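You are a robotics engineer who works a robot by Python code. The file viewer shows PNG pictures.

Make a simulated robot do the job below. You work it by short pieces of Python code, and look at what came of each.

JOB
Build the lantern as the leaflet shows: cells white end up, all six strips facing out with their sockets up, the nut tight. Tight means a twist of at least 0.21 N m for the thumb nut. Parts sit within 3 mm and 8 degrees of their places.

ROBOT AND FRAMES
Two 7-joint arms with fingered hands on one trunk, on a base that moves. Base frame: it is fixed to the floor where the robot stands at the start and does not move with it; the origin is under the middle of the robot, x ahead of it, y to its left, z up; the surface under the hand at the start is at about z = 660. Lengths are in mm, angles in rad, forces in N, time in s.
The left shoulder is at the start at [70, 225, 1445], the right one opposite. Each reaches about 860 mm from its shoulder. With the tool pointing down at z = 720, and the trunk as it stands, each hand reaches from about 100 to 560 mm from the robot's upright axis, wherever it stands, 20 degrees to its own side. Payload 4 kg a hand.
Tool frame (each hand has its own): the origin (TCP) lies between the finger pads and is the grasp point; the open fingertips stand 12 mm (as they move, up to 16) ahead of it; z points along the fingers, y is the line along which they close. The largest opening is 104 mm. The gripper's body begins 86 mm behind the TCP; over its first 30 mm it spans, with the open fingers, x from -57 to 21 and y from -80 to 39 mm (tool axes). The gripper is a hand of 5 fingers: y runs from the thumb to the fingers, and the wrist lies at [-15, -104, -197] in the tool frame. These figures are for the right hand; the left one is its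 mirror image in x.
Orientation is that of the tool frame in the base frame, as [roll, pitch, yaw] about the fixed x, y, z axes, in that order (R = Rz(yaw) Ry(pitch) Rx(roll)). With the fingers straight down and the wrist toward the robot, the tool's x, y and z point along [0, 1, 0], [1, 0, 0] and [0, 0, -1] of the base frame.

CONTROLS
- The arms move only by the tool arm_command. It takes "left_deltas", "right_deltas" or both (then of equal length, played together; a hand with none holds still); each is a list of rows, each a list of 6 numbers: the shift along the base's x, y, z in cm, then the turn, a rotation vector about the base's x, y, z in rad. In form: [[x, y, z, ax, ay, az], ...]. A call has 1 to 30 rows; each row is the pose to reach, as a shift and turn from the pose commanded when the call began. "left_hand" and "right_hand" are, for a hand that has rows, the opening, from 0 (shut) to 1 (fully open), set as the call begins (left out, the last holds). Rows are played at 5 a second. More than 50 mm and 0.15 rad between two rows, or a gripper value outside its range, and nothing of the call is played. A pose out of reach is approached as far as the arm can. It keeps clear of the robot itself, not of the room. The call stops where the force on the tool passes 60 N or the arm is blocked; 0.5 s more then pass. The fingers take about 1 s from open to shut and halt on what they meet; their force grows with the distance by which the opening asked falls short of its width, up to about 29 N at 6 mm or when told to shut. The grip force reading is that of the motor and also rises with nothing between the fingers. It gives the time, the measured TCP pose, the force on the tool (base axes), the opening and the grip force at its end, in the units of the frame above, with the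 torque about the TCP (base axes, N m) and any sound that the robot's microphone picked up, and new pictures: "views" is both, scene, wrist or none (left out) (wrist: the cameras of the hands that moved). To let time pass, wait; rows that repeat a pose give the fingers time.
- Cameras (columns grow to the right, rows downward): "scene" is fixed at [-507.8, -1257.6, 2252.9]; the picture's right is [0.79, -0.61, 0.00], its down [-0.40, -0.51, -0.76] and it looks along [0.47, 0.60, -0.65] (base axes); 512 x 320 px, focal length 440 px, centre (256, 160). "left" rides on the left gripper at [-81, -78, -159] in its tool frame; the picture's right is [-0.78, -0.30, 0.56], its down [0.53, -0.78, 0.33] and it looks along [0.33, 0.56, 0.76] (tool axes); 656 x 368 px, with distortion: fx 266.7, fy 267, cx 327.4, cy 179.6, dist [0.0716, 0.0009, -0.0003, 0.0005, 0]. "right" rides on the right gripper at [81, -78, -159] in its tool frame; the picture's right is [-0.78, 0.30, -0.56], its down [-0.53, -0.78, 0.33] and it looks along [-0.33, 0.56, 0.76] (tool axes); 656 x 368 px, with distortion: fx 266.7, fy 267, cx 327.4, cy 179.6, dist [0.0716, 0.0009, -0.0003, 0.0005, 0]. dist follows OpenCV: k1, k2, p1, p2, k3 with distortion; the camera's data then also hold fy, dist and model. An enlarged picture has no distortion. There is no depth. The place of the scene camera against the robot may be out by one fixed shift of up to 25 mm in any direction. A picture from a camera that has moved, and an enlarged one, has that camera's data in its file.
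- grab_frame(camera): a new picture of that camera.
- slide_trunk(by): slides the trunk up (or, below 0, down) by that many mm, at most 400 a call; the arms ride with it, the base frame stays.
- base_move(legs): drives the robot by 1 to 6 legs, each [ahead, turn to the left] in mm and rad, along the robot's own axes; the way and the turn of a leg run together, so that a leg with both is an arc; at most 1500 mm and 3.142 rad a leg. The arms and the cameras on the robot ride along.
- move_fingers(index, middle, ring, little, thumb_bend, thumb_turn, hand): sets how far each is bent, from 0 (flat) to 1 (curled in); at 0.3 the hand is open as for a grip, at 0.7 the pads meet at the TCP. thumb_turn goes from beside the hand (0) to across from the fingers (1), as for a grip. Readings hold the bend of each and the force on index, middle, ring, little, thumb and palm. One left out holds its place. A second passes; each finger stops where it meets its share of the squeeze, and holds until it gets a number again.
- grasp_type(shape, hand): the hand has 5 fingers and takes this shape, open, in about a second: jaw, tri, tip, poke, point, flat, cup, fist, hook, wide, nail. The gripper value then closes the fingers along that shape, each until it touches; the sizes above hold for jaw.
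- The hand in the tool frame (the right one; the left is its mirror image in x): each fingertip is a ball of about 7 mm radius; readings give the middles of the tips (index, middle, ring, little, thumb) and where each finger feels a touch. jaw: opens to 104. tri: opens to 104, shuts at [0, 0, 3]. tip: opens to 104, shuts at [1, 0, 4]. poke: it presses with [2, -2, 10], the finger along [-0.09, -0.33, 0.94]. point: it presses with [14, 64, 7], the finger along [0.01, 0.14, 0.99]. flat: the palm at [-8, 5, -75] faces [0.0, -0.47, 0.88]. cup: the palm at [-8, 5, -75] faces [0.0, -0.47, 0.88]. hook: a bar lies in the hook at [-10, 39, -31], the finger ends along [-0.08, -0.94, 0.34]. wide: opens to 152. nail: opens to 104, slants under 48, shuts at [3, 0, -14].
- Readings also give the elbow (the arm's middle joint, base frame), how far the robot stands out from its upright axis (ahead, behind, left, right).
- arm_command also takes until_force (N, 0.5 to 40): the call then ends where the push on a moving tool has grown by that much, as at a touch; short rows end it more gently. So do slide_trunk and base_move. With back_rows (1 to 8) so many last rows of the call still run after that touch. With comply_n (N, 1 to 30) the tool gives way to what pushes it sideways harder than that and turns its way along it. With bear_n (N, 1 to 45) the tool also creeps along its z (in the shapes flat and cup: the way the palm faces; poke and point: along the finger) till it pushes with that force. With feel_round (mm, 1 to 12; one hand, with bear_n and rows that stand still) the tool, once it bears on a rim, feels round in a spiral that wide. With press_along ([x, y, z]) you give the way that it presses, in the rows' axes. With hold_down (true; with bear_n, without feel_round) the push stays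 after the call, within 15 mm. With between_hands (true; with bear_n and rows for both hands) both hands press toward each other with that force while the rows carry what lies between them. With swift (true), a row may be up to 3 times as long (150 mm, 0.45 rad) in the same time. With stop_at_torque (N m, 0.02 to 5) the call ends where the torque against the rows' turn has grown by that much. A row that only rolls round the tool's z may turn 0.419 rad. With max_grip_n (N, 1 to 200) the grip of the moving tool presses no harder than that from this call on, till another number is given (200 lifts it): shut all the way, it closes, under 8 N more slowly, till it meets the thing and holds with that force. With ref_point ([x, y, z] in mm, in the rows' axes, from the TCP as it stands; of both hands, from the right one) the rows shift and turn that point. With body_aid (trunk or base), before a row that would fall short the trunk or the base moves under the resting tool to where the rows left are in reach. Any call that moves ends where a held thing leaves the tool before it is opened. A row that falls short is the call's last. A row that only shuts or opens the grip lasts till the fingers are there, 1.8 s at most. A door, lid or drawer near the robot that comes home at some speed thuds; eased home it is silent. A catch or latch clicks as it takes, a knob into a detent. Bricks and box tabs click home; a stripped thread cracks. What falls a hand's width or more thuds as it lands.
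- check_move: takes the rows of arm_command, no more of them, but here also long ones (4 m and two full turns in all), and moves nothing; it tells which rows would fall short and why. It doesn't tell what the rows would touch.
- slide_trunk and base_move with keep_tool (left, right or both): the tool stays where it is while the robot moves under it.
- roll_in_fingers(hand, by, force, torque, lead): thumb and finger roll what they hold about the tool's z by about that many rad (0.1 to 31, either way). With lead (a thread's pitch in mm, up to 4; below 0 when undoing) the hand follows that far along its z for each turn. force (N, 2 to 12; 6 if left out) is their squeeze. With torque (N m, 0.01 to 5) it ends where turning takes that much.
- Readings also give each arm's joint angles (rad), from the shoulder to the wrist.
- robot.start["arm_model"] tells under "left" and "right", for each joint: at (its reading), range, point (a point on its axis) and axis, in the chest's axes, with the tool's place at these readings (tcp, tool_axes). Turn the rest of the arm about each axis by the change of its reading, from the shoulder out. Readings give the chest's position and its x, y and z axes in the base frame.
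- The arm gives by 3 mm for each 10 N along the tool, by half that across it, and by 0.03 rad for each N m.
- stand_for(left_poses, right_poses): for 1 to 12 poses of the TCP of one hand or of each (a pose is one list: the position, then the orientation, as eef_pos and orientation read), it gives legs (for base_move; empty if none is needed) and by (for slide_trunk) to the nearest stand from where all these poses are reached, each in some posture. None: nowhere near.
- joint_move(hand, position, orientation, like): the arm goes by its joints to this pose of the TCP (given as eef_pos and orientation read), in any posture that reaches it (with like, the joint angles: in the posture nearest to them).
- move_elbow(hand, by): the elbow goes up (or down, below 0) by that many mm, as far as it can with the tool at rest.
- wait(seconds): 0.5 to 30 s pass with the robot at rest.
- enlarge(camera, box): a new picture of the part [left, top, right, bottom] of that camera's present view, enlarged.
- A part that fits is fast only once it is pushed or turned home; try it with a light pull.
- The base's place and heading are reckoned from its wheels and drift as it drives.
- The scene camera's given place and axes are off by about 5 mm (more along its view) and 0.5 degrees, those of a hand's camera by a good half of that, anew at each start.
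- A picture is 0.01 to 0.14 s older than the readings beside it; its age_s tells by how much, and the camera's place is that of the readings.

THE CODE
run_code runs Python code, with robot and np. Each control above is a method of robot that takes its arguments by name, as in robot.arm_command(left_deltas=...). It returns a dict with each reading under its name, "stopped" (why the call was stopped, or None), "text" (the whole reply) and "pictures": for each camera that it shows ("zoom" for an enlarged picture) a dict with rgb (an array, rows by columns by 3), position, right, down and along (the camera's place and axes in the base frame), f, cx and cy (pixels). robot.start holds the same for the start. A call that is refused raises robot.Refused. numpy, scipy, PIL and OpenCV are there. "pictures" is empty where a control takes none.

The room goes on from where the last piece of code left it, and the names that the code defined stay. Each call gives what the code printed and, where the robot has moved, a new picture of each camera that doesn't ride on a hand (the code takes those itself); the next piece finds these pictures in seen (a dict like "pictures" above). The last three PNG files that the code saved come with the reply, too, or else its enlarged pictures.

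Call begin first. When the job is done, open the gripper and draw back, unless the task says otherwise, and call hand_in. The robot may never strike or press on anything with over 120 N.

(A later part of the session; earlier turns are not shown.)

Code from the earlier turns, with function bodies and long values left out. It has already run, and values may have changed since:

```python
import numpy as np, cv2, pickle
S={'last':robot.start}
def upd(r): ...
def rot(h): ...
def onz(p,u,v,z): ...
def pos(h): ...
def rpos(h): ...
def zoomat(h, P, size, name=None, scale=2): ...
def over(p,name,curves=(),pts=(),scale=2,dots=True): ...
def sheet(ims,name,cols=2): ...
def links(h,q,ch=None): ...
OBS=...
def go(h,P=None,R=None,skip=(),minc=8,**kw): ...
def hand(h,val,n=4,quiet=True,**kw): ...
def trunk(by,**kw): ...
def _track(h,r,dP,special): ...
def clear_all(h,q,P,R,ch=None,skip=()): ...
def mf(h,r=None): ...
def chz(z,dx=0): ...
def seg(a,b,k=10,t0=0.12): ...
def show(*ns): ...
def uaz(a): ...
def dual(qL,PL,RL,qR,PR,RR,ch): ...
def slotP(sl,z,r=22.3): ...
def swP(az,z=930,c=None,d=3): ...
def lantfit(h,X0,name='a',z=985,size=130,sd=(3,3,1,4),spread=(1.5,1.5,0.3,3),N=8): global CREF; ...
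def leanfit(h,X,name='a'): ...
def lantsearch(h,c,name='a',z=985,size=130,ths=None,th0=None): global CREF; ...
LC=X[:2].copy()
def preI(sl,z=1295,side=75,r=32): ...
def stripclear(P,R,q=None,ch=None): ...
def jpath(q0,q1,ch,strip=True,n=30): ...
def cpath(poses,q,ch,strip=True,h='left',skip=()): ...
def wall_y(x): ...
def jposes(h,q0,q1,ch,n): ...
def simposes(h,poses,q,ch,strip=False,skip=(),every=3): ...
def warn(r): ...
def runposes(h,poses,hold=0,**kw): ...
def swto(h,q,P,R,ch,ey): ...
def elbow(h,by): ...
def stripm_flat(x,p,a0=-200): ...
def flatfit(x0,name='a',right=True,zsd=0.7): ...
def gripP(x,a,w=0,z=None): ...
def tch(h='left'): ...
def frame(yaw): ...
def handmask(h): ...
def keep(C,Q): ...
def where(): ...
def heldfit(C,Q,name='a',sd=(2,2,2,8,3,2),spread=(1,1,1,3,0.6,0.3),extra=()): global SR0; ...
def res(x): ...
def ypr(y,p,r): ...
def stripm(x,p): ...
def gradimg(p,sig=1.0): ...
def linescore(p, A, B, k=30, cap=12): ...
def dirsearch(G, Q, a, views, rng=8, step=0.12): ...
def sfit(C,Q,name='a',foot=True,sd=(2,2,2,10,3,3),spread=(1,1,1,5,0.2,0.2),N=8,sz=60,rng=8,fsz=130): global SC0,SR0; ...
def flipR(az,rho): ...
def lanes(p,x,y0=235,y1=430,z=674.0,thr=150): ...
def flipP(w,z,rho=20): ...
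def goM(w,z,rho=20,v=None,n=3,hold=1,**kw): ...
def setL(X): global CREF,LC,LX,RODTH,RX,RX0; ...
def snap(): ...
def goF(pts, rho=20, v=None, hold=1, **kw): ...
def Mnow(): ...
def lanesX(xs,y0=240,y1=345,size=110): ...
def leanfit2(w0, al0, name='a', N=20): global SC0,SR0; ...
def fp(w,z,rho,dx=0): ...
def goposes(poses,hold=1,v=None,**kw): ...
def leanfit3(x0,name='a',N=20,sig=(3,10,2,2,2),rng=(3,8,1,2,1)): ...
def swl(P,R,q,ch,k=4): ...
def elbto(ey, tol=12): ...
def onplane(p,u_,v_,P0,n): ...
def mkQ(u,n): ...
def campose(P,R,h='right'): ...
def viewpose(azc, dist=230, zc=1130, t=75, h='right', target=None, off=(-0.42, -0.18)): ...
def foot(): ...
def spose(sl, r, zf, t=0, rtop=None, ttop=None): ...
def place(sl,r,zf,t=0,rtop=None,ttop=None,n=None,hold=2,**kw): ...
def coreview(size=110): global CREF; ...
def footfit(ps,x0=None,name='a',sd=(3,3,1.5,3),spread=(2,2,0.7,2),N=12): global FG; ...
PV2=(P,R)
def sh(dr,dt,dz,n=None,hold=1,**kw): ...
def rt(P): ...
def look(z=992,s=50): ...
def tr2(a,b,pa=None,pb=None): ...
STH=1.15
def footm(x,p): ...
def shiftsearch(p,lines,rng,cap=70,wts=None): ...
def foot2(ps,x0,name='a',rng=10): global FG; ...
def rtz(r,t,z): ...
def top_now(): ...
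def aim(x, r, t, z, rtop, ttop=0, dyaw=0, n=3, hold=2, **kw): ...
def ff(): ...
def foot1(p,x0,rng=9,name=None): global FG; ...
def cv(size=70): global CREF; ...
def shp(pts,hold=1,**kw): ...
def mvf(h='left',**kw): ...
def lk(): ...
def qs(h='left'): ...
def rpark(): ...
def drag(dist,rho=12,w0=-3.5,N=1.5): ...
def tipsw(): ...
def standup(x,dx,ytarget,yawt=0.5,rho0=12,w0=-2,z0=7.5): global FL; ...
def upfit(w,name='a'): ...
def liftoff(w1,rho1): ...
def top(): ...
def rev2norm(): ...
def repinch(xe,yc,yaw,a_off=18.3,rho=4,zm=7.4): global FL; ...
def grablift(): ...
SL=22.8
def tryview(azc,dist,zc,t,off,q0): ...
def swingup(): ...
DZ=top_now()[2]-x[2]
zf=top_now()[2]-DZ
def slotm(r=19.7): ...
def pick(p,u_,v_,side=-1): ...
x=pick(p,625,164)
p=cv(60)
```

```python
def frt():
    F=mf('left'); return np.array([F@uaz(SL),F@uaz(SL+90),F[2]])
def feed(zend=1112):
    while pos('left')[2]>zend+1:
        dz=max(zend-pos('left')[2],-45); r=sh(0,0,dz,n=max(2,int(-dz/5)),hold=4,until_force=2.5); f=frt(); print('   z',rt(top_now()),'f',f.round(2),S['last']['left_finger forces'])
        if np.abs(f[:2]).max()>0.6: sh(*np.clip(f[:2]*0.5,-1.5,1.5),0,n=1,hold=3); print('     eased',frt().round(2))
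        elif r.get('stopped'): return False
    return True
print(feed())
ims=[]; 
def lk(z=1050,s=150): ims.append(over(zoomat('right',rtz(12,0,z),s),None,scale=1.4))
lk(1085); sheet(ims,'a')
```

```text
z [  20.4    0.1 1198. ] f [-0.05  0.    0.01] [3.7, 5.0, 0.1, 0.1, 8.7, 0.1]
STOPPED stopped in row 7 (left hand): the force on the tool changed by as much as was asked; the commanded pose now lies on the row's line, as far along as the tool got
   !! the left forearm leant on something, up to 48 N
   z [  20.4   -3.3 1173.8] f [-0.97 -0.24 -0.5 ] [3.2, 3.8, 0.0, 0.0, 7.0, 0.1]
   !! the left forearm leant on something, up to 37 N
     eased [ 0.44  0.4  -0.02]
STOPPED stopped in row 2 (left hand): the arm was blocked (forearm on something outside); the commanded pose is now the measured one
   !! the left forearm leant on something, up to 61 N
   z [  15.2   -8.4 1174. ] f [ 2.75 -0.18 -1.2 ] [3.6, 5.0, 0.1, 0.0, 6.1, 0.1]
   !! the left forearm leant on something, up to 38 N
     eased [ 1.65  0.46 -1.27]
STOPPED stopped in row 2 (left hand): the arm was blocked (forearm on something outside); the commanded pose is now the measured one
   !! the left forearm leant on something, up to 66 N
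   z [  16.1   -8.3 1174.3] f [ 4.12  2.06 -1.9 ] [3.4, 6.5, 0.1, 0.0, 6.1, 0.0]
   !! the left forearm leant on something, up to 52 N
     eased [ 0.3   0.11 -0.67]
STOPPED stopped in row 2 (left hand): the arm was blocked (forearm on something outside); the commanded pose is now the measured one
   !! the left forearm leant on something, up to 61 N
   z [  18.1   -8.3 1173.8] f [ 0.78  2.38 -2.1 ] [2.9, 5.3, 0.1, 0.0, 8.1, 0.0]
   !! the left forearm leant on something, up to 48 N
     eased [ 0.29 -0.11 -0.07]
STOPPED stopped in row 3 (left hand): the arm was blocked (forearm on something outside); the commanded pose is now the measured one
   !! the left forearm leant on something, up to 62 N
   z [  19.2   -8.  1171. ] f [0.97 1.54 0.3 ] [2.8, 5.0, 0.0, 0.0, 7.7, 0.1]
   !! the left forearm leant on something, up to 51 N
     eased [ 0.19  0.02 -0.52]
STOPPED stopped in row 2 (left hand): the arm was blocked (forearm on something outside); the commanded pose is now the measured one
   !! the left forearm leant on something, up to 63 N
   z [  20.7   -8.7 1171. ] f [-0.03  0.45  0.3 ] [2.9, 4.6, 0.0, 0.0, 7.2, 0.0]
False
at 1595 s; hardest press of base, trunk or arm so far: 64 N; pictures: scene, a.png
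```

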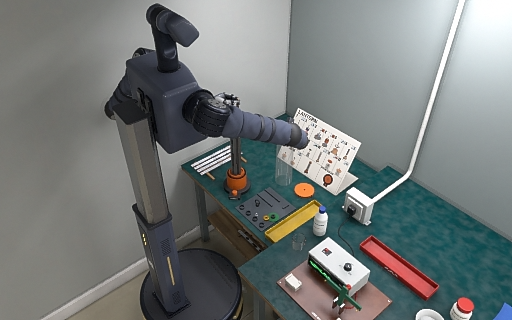

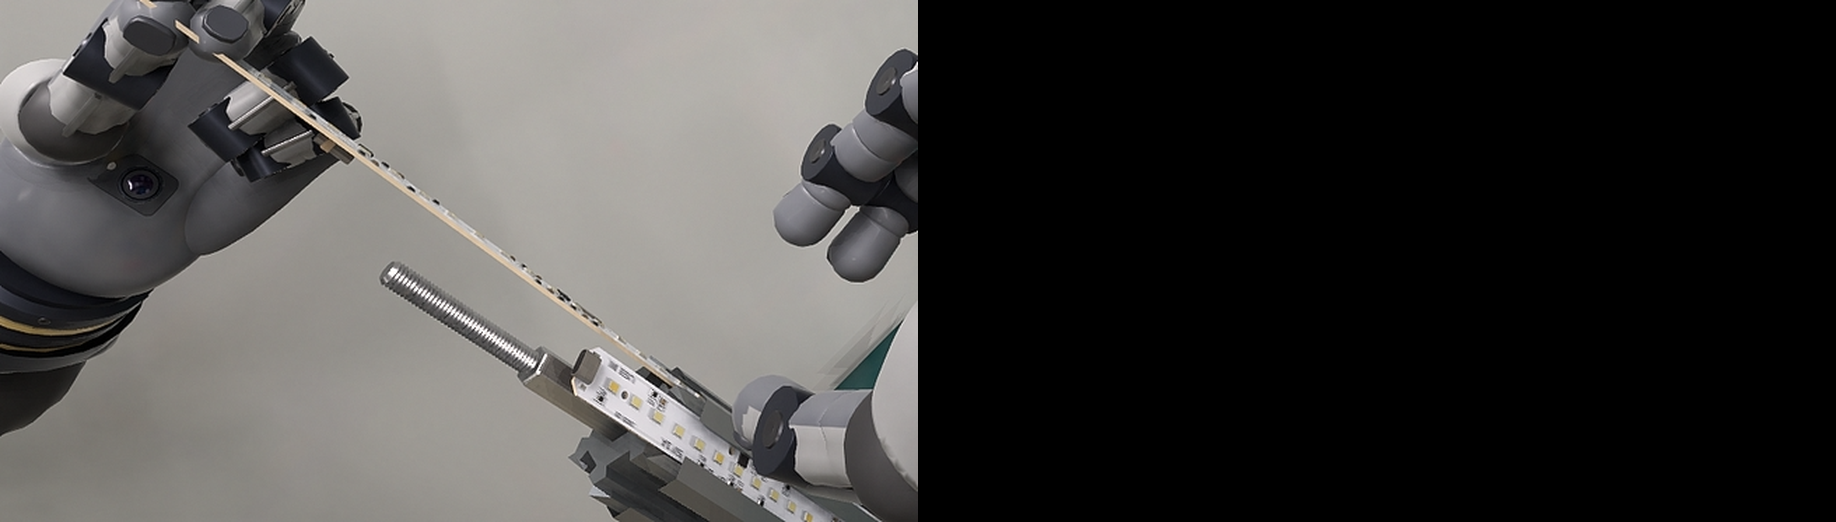

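```python
def warn(r):
    bad=False
    for l in r['text'].split('\n'):
        if any(w in l for w in ('leant','struck','heard','bump','thud','click')):
            print('   !!',l); bad|=('leant' in l or 'struck' in l or 'bump' in l)
    if bad or 'blocked' in str(r.get('stopped')): raise RuntimeError('CONTACT: '+str(r.get('stopped')))
qs(); print(S['last']['text'][-1400:])
q=np.array(S['last']['left_joint angles']); print([a.round() for a in links('left',q)], {k:round(v) for k,v in clear_all('left',q,rpos('left'),rot('left')).items() if v<90})
swl(rpos('left'),rot('left'),q,None,3)
z=zoomat('scene',np.array(S['last']['left_elbow'])-[4,23,0],700); sheet([over(z,None,scale=1.4)],'a')
```

```text
[-11.1, 394.6, 1183.9] [-0.485, 0.557, -0.239, 2.157, 1.243, 0.115, 0.726] out 461.0
0, 7.2, 0.0]
left_fingertips: [[-8.1, 3.4, 4.0], [8.3, 3.3, 3.8], [25.0, -4.4, -64.9], [37.4, -6.0, -70.0], [-2.3, -2.3, 1.0]]
left_touch: [[-8.1, 2.1, 3.0], [8.3, 1.8, 2.8], -, -, [-1.1, 0.1, 2.6]]
left_joint angles: [-0.485, 0.557, -0.239, 2.157, 1.243, 0.115, 0.726]
left_elbow: [-11.1, 394.6, 1183.9]
right_eef_pos: [515.2, 44.4, 1045.6]
right_orientation: [3.104, -1.323, 2.356]
right_ft_force: [0.5, -0.4, -0.3]
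right_wrist_torque: [0.01, -0.01, 0.0]
right_finger_gap: 30.7
right_finger_force: 0.0
right_shape: tri
right_bend: [0.58, 0.58, 0.95, 0.96, 0.58, 1.0]
right_finger forces: [0.0, 0.1, 0.0, 0.0, 0.0, 0.1]
right_fingertips: [[8.4, 22.0, 3.8], [-9.1, 21.8, 4.4], [-25.6, -7.9, -55.7], [-35.6, -7.7, -62.2], [-0.2, -23.3, 3.3]]
right_joint angles: [1.091, 0.253, -2.026, 0.838, 0.264, 0.993, 2.239]
right_elbow: [382.0, -294.3, 1282.6]
left joints allow a turn about the tool's z of: [6.283, 0.0]
the left forearm leant on something, up to 63 N
trunk travel left (down, up): [-936.0, 4.0]
robot x, y, heading: [27.6, -1.8, -0.011]
stands out: [599.0, 270.0, 461.0, 379.0]
chest position: [29.2, -11.7, 1442.1]
chest axes: [[1.0, -0.0086, 0.0013], [0.0086, 0.9999, 0.0083], [-0.0013, -0.0083, 1.0]]
hardest press of base, trunk or arm so far: 64 N
stops so far: 6
stopped in row 2 (left hand): the arm was blocked (forearm on something outside); the commanded pose is now the measured one
[array([ 101.,  213., 1444.]), array([ -12.,  386., 1186.]), array([ 264.,  248., 1150.])] {'rod': 46, 'strips': 80, 'wall': 1}
      [ 0.59  1.12 -1.68  2.16  1.8   1.04  0.63] [ 191.  502. 1313.] {'rod': 46, 'wall': -111}
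      [ 0.48  1.13 -1.55  2.16  1.78  0.99  0.62] [ 178.  503. 1305.] {'rod': 46, 'wall': -112}
      [ 0.37  1.12 -1.42  2.16  1.76  0.94  0.61] [ 164.  502. 1298.] {'rod': 46, 'wall': -111}
      [ 0.26  1.11 -1.29  2.16  1.75  0.89  0.59] [ 151.  501. 1290.] {'rod': 46, 'wall': -110}
      [ 0.15  1.09 -1.16  2.16  1.73  0.83  0.58] [ 136.  498. 1282.] {'rod': 46, 'wall': -108}
      [ 0.04  1.07 -1.03  2.16  1.71  0.77  0.57] [ 121.  495. 1273.] {'rod': 46, 'wall': -105}
      [-0.06  1.03 -0.9   2.16  1.69  0.71  0.56] [ 105.  489. 1263.] {'rod': 46, 'wall': -100}
      [-0.16  0.99 -0.78  2.16  1.66  0.64  0.54] [  87.  482. 1253.] {'rod': 46, 'wall': -93}
      [-0.24  0.93 -0.66  2.16  1.63  0.55  0.53] [  68.  472. 1241.] {'rod': 46, 'wall': -83}
      [-0.32  0.86 -0.55  2.16  1.6   0.47  0.52] [  49.  458. 1229.] {'rod': 46, 'wall': -70}
      [-0.39  0.78 -0.45  2.16  1.56  0.37  0.52] [  29.  441. 1216.] {'rod': 46, 'wall': -53}
      [-0.44  0.69 -0.36  2.16  1.49  0.27  0.54] [  11.  421. 1204.] {'rod': 46, 'wall': -34}
      [-0.47  0.61 -0.29  2.16  1.4   0.18  0.59] [  -4.  400. 1193.] {'rod': 46, 'wall': -14}
      [-0.49  0.56 -0.24  2.16  1.28  0.12  0.68] [ -13.  386. 1187.] {'rod': 46, 'wall': 1}
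      [-0.5   0.52 -0.22  2.16  1.16  0.09  0.79] [ -17.  377. 1183.] {'rod': 46, 'wall': 9}
      [-0.5   0.51 -0.2   2.16  1.03  0.07  0.91] [ -20.  372. 1181.] {'rod': 46, 'wall': 14}
      [-0.5   0.49 -0.19  2.16  0.9   0.06  1.04] [ -22.  369. 1180.] {'rod': 46, 'wall': 18}
      [-0.51  0.48 -0.19  2.16  0.77  0.05  1.16] [ -23.  366. 1179.] {'rod': 46, 'wall': 20}
      [-0.51  0.48 -0.18  2.16  0.64  0.05  1.29] [ -24.  364. 1178.] {'rod': 46, 'wall': 23}
      [-0.51  0.47 -0.18  2.16  0.51  0.04  1.41] [ -25.  362. 1177.] {'rod': 46, 'wall': 24}
      [-0.51  0.46 -0.17  2.16  0.38  0.04  1.54] [ -25.  361. 1177.] {'rod': 46, 'wall': 26}
      [-0.51  0.46 -0.17  2.16  0.25  0.04  1.66] [ -26.  359. 1176.] {'rod': 46, 'wall': 27}
      [-0.51  0.46 -0.17  2.16  0.12  0.04  1.79] [ -26.  358. 1176.] {'rod': 46, 'wall': 28}
      [-0.51  0.45 -0.17  2.16 -0.    0.04  1.92] [ -27.  357. 1176.] {'rod': 46, 'wall': 29}
      [-0.51  0.45 -0.16  2.16 -0.13  0.04  2.04] [ -27.  356. 1175.] {'rod': 46, 'wall': 31}
      [-0.51  0.44 -0.16  2.16 -0.26  0.04  2.17] [ -28.  354. 1175.] {'rod': 46, 'wall': 32}
      [-0.52  0.44 -0.16  2.16 -0.39  0.04  2.3 ] [ -28.  353. 1174.] {'rod': 46, 'wall': 33}
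      [-0.52  0.43 -0.15  2.16 -0.47  0.04  2.38] [ -29.  352. 1174.] {'rod': 46, 'wall': 34}
at 1595 s; hardest press of base, trunk or arm so far: 64 N; pictures: a.png
```

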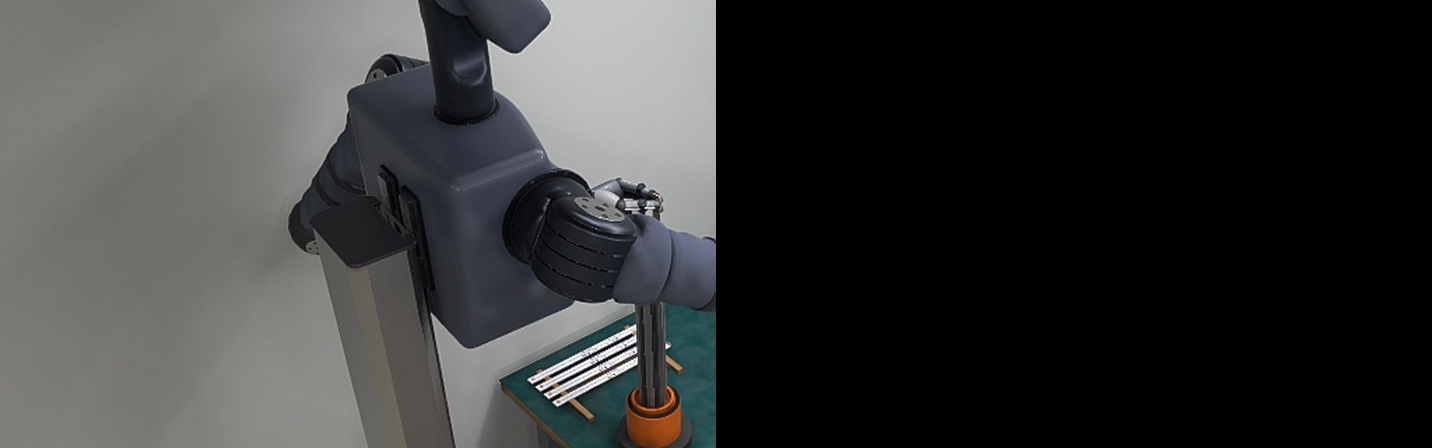

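```python
r=upd(robot.move_elbow(hand='left',by=-15.)); _track('left',r,np.zeros(3),True)
print([l for l in r['text'].split('\n') if any(w in l for w in ('leant','chest','robot x','stop','stands'))]); qs(); print(rt(top_now()),frt().round(2),S['last']['left_finger forces'])
r=upd(robot.wait(seconds=0.5)); _track('left',r,np.zeros(3),True)
print([l for l in r['text'].split('\n') if any(w in l for w in ('leant','chest','robot x','stop','stands'))]); qs(); print(rt(top_now()),frt().round(2),S['last']['left_finger forces'])
```

```text
['the left forearm leant on something, up to 30 N', 'robot x, y, heading: [27.5, -1.8, -0.011]', 'stands out: [599.0, 270.0, 444.0, 371.0]', 'chest position: [28.6, -1.1, 1440.7]', 'chest axes: [[1.0, -0.0081, 0.0005], [0.0081, 1.0, 0.0002], [-0.0005, -0.0002, 1.0]]', 'stops so far: 6']
     [-23.6, 373.9, 1170.2] [-0.506, 0.473, -0.175, 2.161, 0.286, 0.045, 1.644] out 444.0
[  26.5   -2.6 1169.6] [-3.47 -1.04 -0.4 ] [1.8, 3.8, 0.0, 0.1, 8.2, 0.0]
['robot x, y, heading: [27.5, -1.8, -0.011]', 'stands out: [599.0, 270.0, 444.0, 371.0]', 'chest position: [28.6, -1.2, 1440.7]', 'chest axes: [[1.0, -0.0082, 0.0005], [0.0082, 1.0, 0.0003], [-0.0005, -0.0003, 1.0]]', 'stops so far: 6']
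     [-23.6, 373.9, 1170.2] [-0.506, 0.473, -0.175, 2.161, 0.286, 0.045, 1.644] out 444.0
[  26.5   -2.7 1169.6] [-2.77 -0.39  0.09] [1.9, 3.6, 0.0, 0.0, 8.4, 0.0]
at 1597 s; hardest press of base, trunk or arm so far: 64 N; pictures: scene
```

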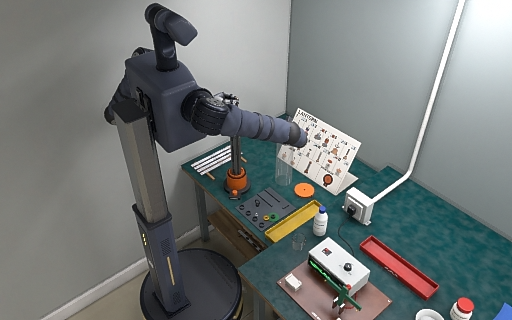

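```python
sh(-3.5,0,0,n=1,hold=1); qs(); print(rt(top_now()),frt().round(2),S['last']['left_finger forces'])
def low():
    r=upd(robot.move_elbow(hand='left',by=-15.)); _track('left',r,np.zeros(3),False); warn(r)
r=upd(robot.wait(seconds=0.5)); warn(r); qs(); print(rt(rpos('left')),frt().round(2),S['last']['left_finger forces'])
X=lantfit('right',LX,'a'); print(X)
pb=zoomat('right',np.r_[LC,700],260); sheet([over(pb,None,scale=1.4)],'b')
```

```text
[-25.3, 370.7, 1171.4] [-0.515, 0.468, -0.175, 2.166, 0.284, 0.045, 1.635] out 442.0
[  23.4   -2.9 1169.5] [ 0.44 -1.27  0.2 ] [2.6, 4.9, 0.1, 0.0, 7.4, 0.0]
     [-28.1, 371.5, 1171.7] [-0.515, 0.468, -0.175, 2.166, 0.286, 0.045, 1.634] out 442.0
[  22.3    0.2 1169.3] [ 0.17 -0.44  0.53] [2.6, 4.9, 0.0, 0.0, 7.4, 0.0]
   scores [3674, 2499, 2190, 2156, 2147, 2126]
   edgefit [ 431.33  125.18 1008.26   16.88] inl [24, 24, 24, 3, 2, 24, 23, 17, 7, 3, 2]
[ 431.33  125.18 1008.26   16.88]
at 1598 s; hardest press of base, trunk or arm so far: 64 N; pictures: scene, a.png, b.png
```

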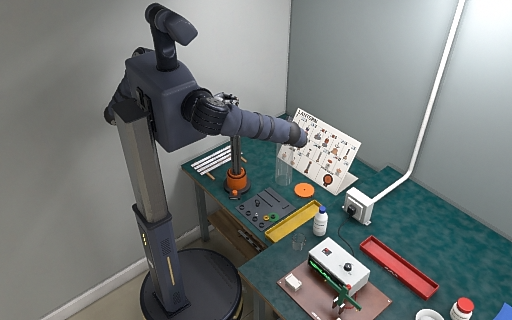

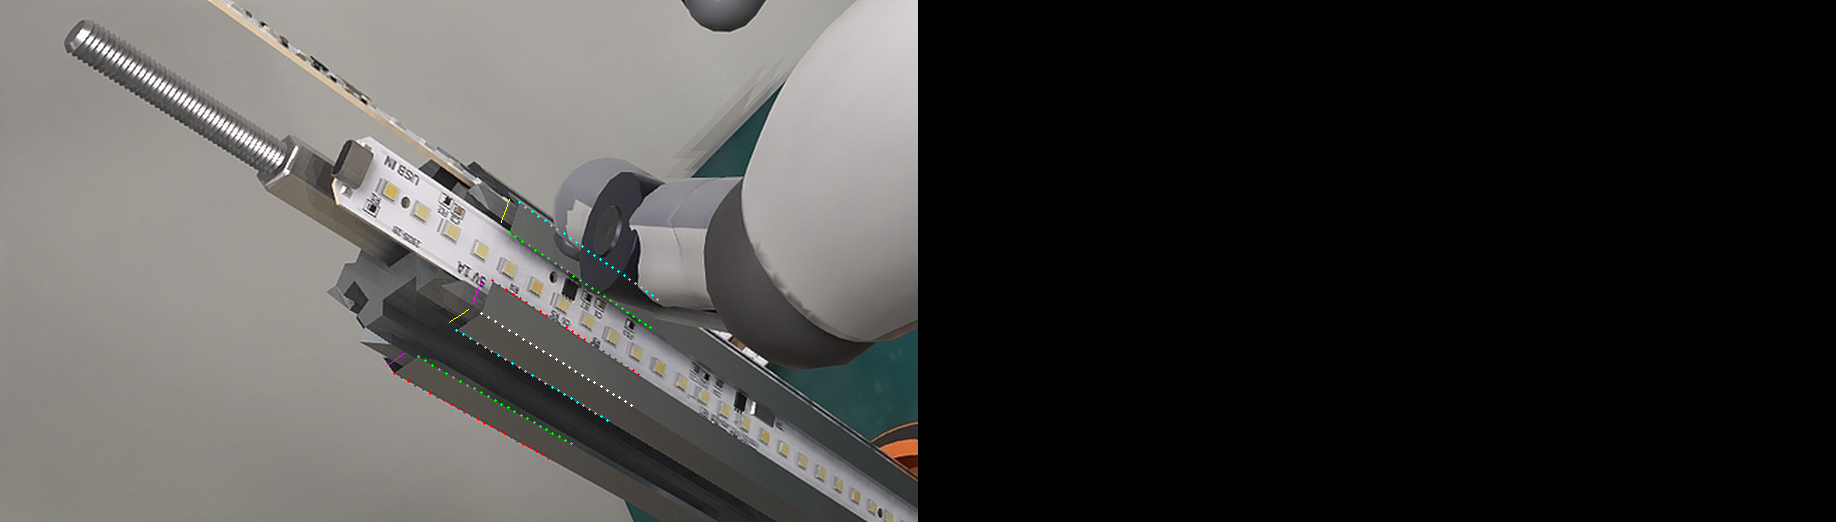

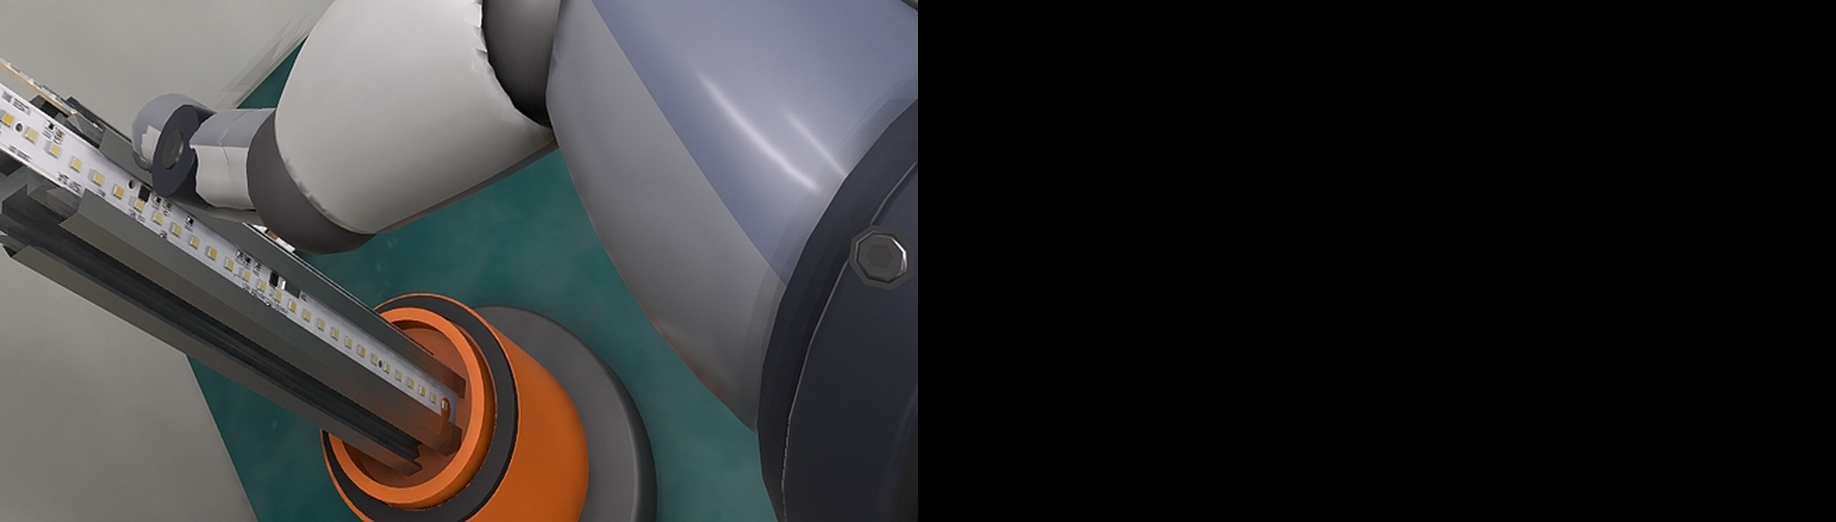

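```python
X=lantfit('right',np.array([431.5,128,1004.3,20]),'a',sd=(4,4,0.5,5),spread=(2.5,2.5,0.1,4),N=30); print(X)
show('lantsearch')
qr=np.array(S['last']['right_joint angles']); q=np.array(S['last']['left_joint angles'])
for dz in (-57,-150):
    c=chz(S['last']['chest position'][2]+dz)
    print(dz,{k:round(v) for k,v in clear_all('left',q,rpos('left')+[0,0,dz],rot('left'),c).items() if v<70},{k:round(v) for k,v in clear_all('right',qr,rpos('right')+[0,0,dz],rot('right'),c).items() if v<70})
```

```text
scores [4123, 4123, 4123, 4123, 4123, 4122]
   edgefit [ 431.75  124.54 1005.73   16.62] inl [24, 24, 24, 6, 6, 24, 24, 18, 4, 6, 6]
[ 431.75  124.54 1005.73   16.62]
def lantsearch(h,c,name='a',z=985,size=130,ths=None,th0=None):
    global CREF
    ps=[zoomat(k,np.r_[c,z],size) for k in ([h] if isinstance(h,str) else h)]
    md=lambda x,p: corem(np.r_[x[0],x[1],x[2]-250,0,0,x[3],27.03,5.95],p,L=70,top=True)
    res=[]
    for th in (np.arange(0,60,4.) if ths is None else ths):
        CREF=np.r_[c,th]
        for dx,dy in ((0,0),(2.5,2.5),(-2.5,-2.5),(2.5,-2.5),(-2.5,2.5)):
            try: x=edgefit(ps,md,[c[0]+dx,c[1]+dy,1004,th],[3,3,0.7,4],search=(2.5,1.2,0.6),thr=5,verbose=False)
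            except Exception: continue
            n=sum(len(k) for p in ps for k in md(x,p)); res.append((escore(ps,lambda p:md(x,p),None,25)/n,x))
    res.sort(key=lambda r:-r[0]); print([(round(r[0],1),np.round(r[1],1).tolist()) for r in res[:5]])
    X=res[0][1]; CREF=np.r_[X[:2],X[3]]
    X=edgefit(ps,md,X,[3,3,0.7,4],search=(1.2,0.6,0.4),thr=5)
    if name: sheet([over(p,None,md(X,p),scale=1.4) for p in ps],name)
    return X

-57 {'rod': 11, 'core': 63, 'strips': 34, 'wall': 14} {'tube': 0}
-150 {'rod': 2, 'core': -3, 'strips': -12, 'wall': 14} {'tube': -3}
at 1598 s; hardest press of base, trunk or arm so far: 64 N; pictures: a.png
```

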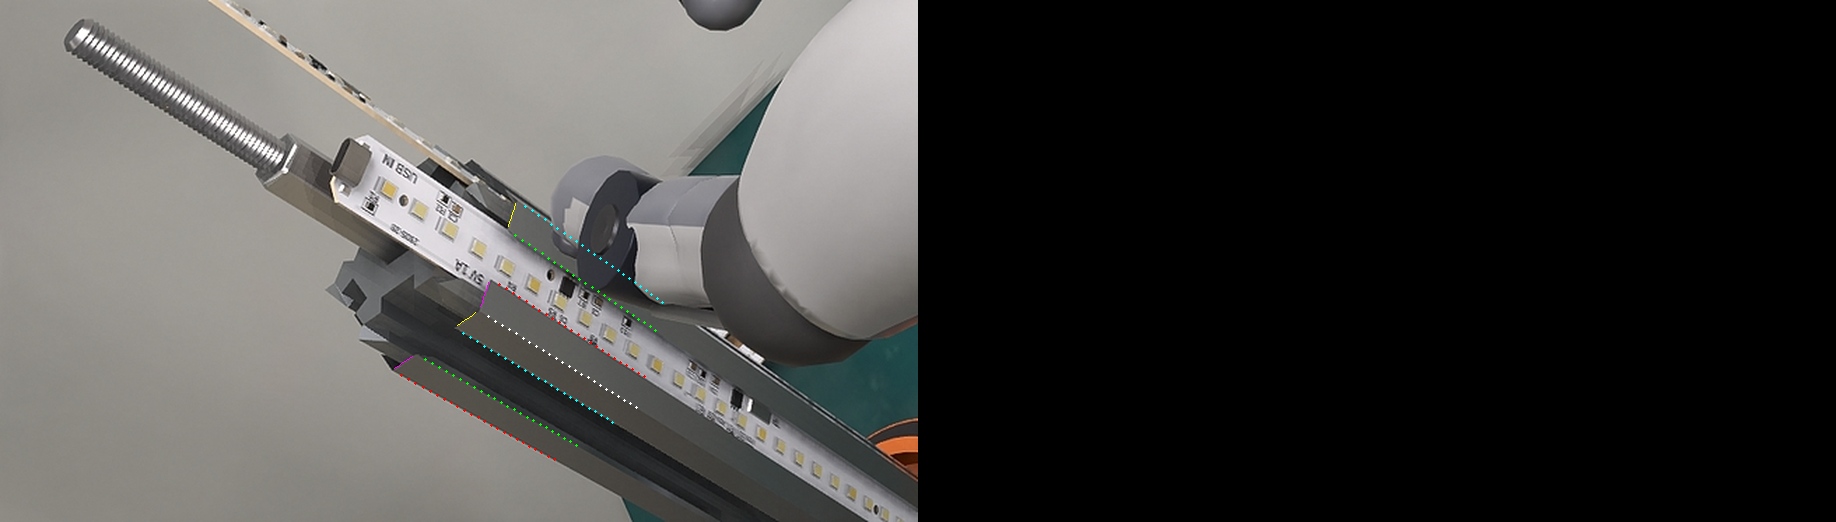

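```python
setL(np.array([431.3,125.6,1004.3,16.6])); SL=16.6; OBS['strips']=(LC[0],LC[1],26,660,1042)
go('right',PV2[0]+[0,-5,90],PV2[1],quiet=True); qs(); print(rt(top_now()),frt().round(2))
qr=np.array(S['last']['right_joint angles'])
for dz in (-57,-150):
    c=chz(S['last']['chest position'][2]+dz); print(dz,{k:round(v) for k,v in clear_all('right',qr,rpos('right')+[0,0,dz],rot('right'),c).items() if v<70})
def tdown(dz,f=3.0):
    r=upd(robot.slide_trunk(by=float(dz),until_force=f))
    for h in ('left','right'): _track(h,r,np.array([0,0,dz],float),False)
    warn(r); 
    if r.get('stopped'): print('   STOP',r['stopped'])
    r=upd(robot.wait(seconds=0.5)); warn(r); print('   top',rt(top_now()),'f',frt().round(2),S['last']['left_finger forces'],'out',r['stands out'][2])
tdown(-30)
ims=[]; lk(1085); sheet(ims,'a'); tch()
```

```text
[-28.1, 371.5, 1171.7] [-0.515, 0.468, -0.175, 2.166, 0.286, 0.045, 1.634] out 442.0
[  24.6    3.2 1169.5] [ 0.29 -1.13  0.9 ]
-57 {}
-150 {'tube': 53}
   STOP the force on the tool changed by as much as was asked; the commanded pose is now the measured one
   top [  24.6    3.2 1141.6] f [-0.45 -0.84 -0.26] [1.9, 5.4, 0.0, 0.1, 7.7, 0.1] out 442.0
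   tips [[-7.5, 3.5, 3.4], [8.5, 3.7, 3.9]] [-2.2, -2.3, 1.6] touch [[-8.3, 2.2, 2.8], [7.2, 2.0, 3.5], None, None, [-1.3, 0.3, 2.0]] ff [1.9, 5.4, 0.0, 0.1, 7.7, 0.1]
at 1602 s; hardest press of base, trunk or arm so far: 64 N; pictures: scene, a.png
```

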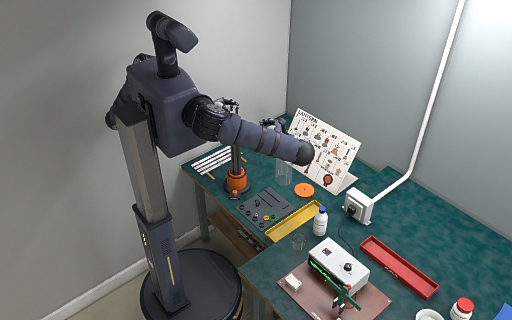

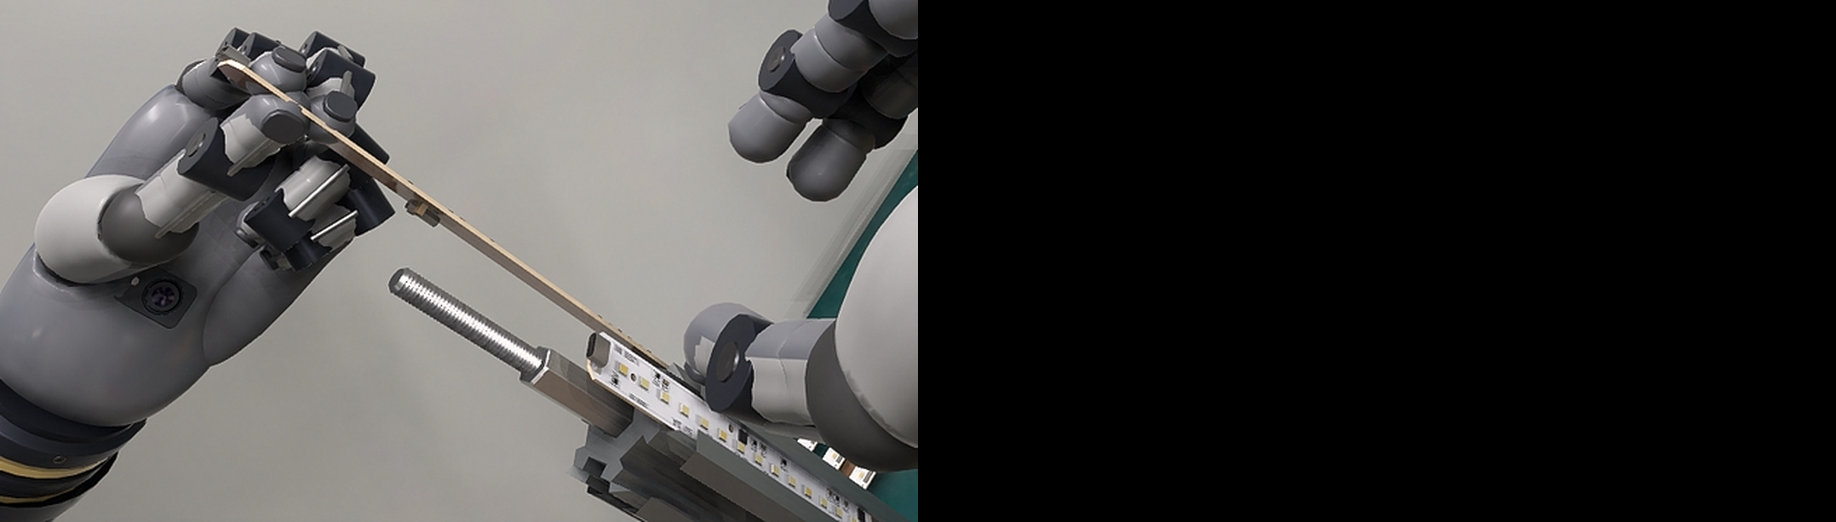

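```python
tdown(1113-pos('left')[2],4)
r=hand('left',0.0,4,max_grip_n=3); warn(r); tch(); qs(); print(rt(top_now()),frt().round(2))
ims=[]; lk(1085); sheet(ims,'a')
```

```text
top [  24.4    2.8 1113.9] f [-0.72 -1.55  2.4 ] [1.8, 4.9, 0.1, 0.0, 7.8, 0.1] out 441.0
   tips [[-9.3, 3.2, 4.2], [8.8, 3.4, 4.5]] [-0.1, -3.6, 2.2] touch [[-9.4, 1.4, 3.3], [8.4, 1.2, 3.9], None, None, [-0.2, -0.7, 3.4]] ff [0.7, 1.7, 0.1, 0.0, 2.7, 0.0]
     [-23.7, 368.8, 1120.0] [-0.513, 0.466, -0.178, 2.152, 0.264, 0.059, 1.655] out 442.0
[  24.4    2.8 1113.9] [-0.6  -1.41  1.52]
at 1607 s; hardest press of base, trunk or arm so far: 64 N; pictures: scene, a.png
```

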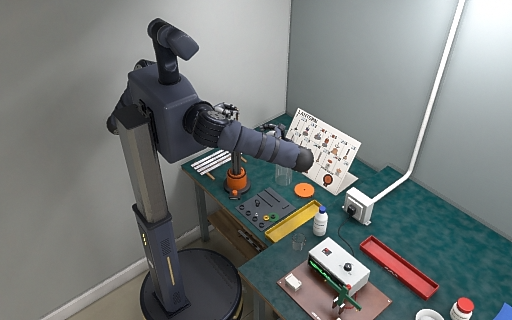

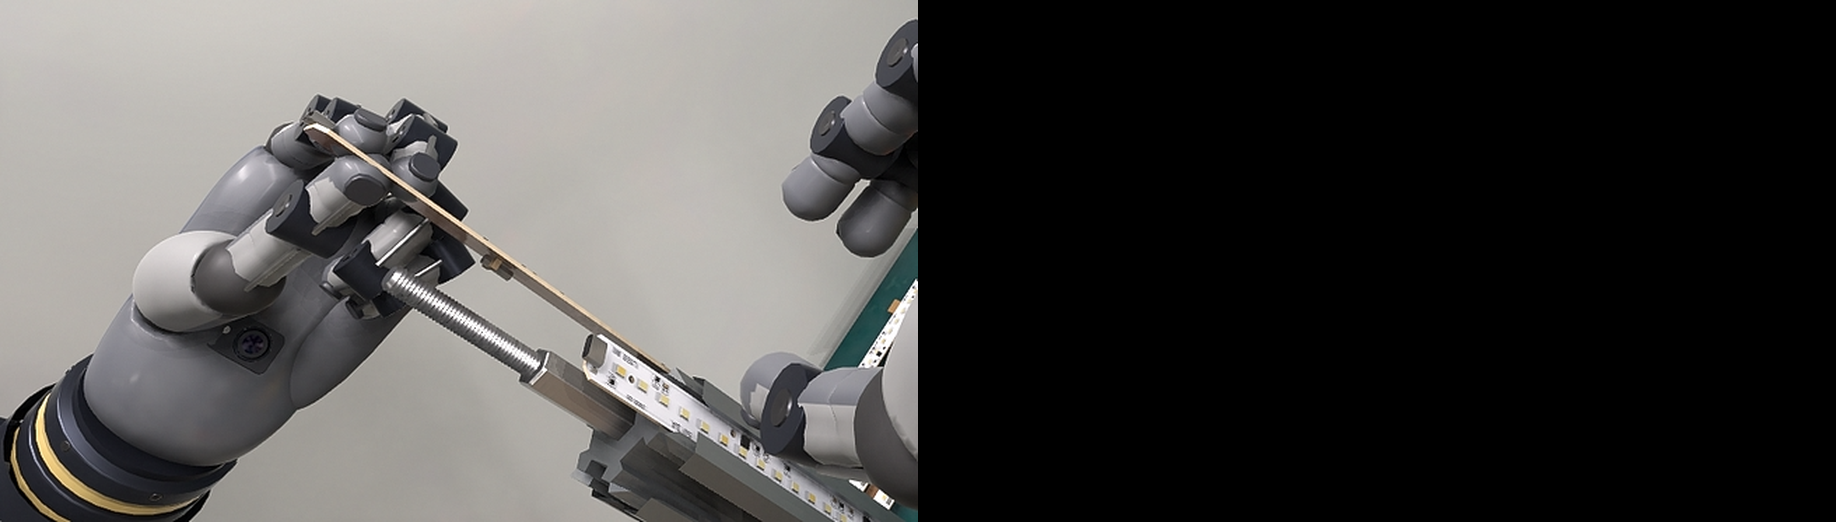

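```python
def wf():
    r=upd(robot.wait(seconds=0.5)); warn(r); print('   top',rt(top_now()),'f',frt().round(2),S['last']['left_finger forces'],'out',r['stands out'][2],'q5-7',r['left_joint angles'][4:]); return frt()
sh(-1.2,-1.8,0,n=1,hold=0); wf()
mvf(thumb_bend=0.05); wf(); tch()
ims=[]; lk(1085); sheet(ims,'a')
```

```text
top [  23.     0.9 1114. ] f [ 0.17  0.02 -0.45] [0.8, 1.9, 0.0, 0.0, 2.6, 0.0] out 440.0 q5-7 [0.26, 0.059, 1.651]
   top [  23.     0.9 1114. ] f [0.14 0.21 0.02] [0.1, 0.2, 0.0, 0.0, 0.0, 0.1] out 440.0 q5-7 [0.262, 0.058, 1.651]
   tips [[-9.8, 5.1, 4.4], [8.8, 3.4, 4.5]] [1.3, -29.9, 6.1] touch None ff [0.1, 0.2, 0.0, 0.0, 0.0, 0.1]
at 1609 s; hardest press of base, trunk or arm so far: 64 N; pictures: scene, a.png
```

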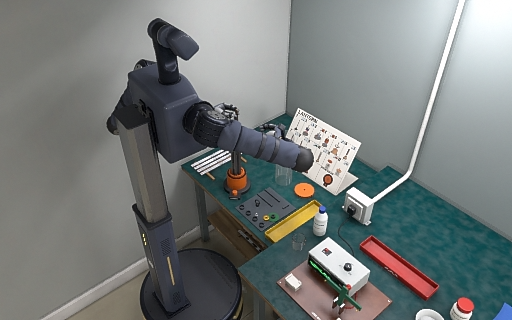

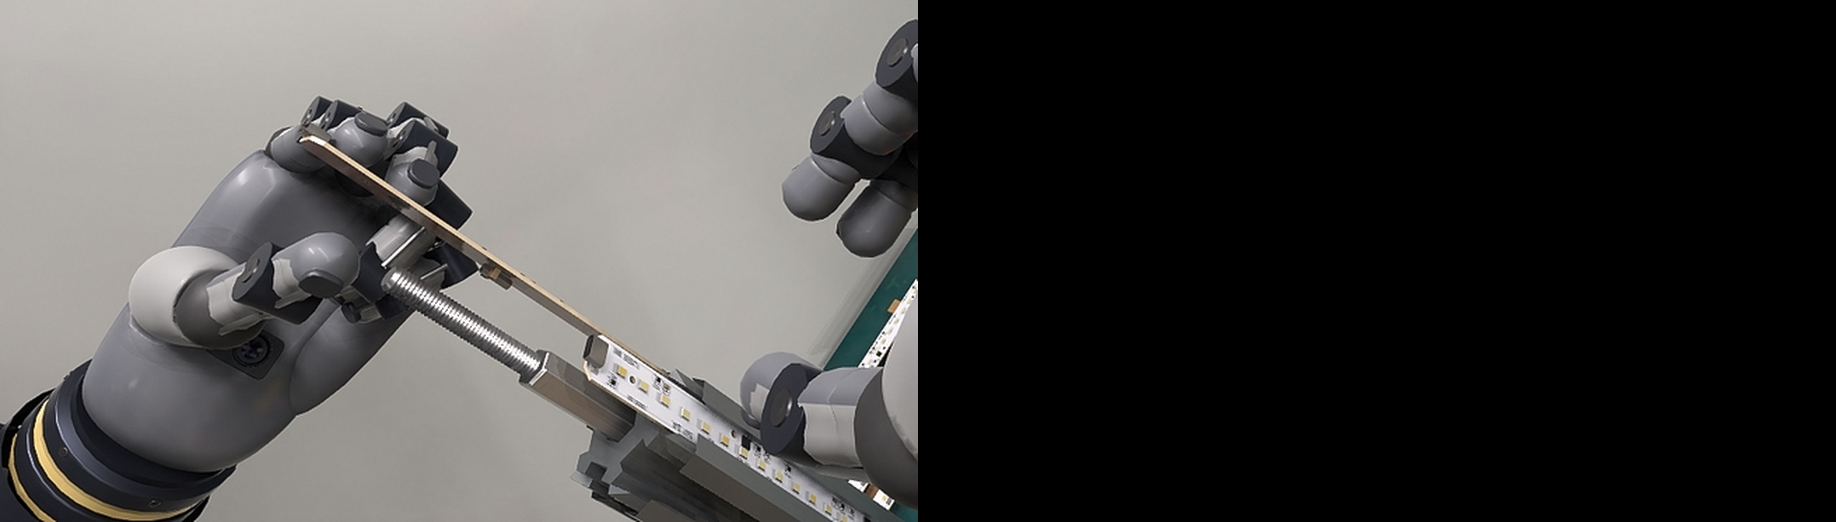

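```python
for k in range(3):
    if S['last']['left_fingertips'][4][1]<-65: break
    mvf(thumb_bend=0.05); tch()
ims=[]
if S['last']['left_fingertips'][4][1]<-65:
    tdown(-45,4); lk(1060)
    tdown(-45,4); lk(1040)
    sheet(ims,'a')
```

```text
tips [[-9.8, 5.1, 4.4], [8.6, 3.7, 4.2]] [4.9, -46.8, 3.5] touch None ff [0.1, 0.1, 0.0, 0.0, 0.1, 0.0]
   tips [[-9.8, 5.1, 4.4], [8.6, 3.7, 4.2]] [8.8, -64.9, -1.4] touch None ff [0.1, 0.0, 0.1, 0.1, 0.0, 0.0]
   tips [[-9.8, 5.1, 4.4], [8.6, 3.7, 4.2]] [8.3, -69.7, -3.3] touch None ff [0.2, 0.1, 0.0, 0.1, 0.0, 0.0]
   top [  23.3    1.1 1068.7] f [ 0.58 -0.28 -0.04] [0.7, 0.2, 0.1, 0.1, 0.0, 0.0] out 440.0
   top [  23.3    1.2 1023.8] f [ 1.3   0.61 -0.31] [0.9, 0.4, 0.0, 0.0, 0.0, 0.0] out 440.0
at 1621 s; hardest press of base, trunk or arm so far: 64 N; pictures: scene, a.png
```

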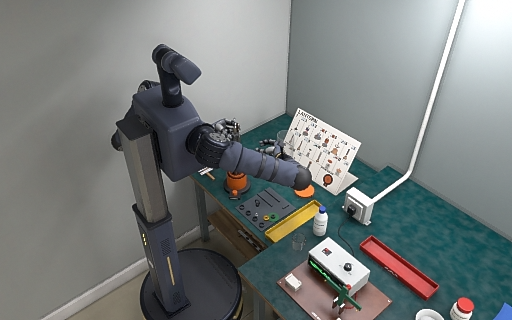

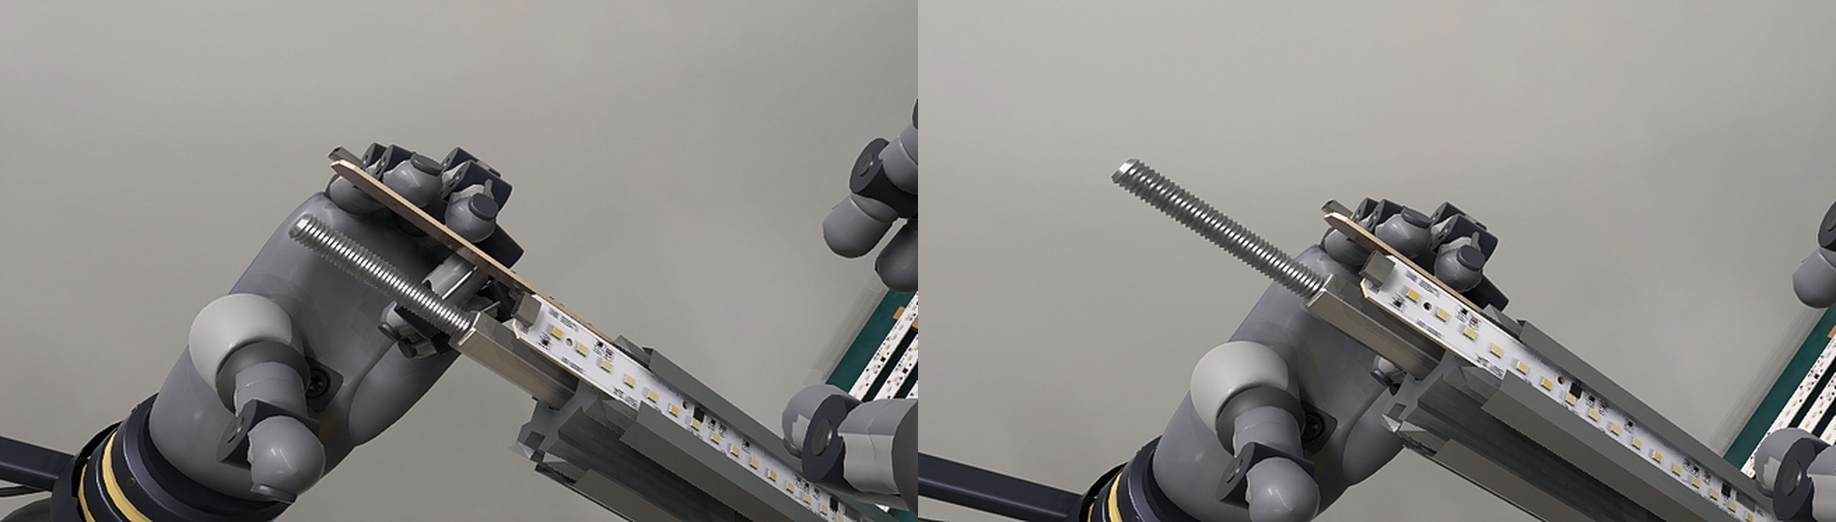

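```python
mvf(index=0.58,middle=0.58); wf(); tch(); ims=[]; lk(1030,110)
r=trunk(S['last']['trunk travel left (down, up)'][1]-3); warn(r); qs()
NSTRIP=2
def topm(sls,z=1039): 
    out=[]
    for s_ in sls: out.append(np.array([np.r_[LC,zz]+uaz(s_)*19.7+uaz(s_+90)*w for w,zz in ((-8,1004),(-8,z-2.7),(-5.3,z),(5.3,z),(8,z-2.7),(8,1004))]))
    return out
p=cv(110); ims.append(over(p,None,topm([SL,SL-60]),scale=1.4)); sheet(ims,'a')
```

```text
top [  23.3    1.2 1023.8] f [ 0.07 -0.   -0.46] [0.1, 0.1, 0.1, 0.0, 0.0, 0.0] out 441.0 q5-7 [0.293, 0.052, 1.621]
   tips [[-8.4, 9.6, 3.8], [8.5, 9.8, 6.8]] [8.3, -69.7, -3.3] touch None ff [0.1, 0.1, 0.1, 0.0, 0.0, 0.0]
left pos [ 451.3  136.8 1168.1] rpy [-25.6  87.  -85.5] F [-0.7, 0.6, 0.0] T [0.01, 0.01, -0.02] gap 74.3 ff [0.1, 0.0, 0.0, 0.1, 0.0, 0.0]
right pos [ 496.4   20.4 1107.7] rpy [-179.7  -74.8  115.9] F [0.0, 1.2, -0.7] T [0.0, -0.01, 0.03] gap 30.7 ff [0.0, 0.0, 0.1, 0.0, 0.0, 0.1]
   chest [30.6, -0.6, 1438.6] [-937.0, 3.0]
     [-24.2, 369.5, 1169.6] [-0.515, 0.461, -0.178, 2.168, 0.253, 0.044, 1.662] out 440.0
at 1625 s; hardest press of base, trunk or arm so far: 64 N; pictures: scene, a.png
```

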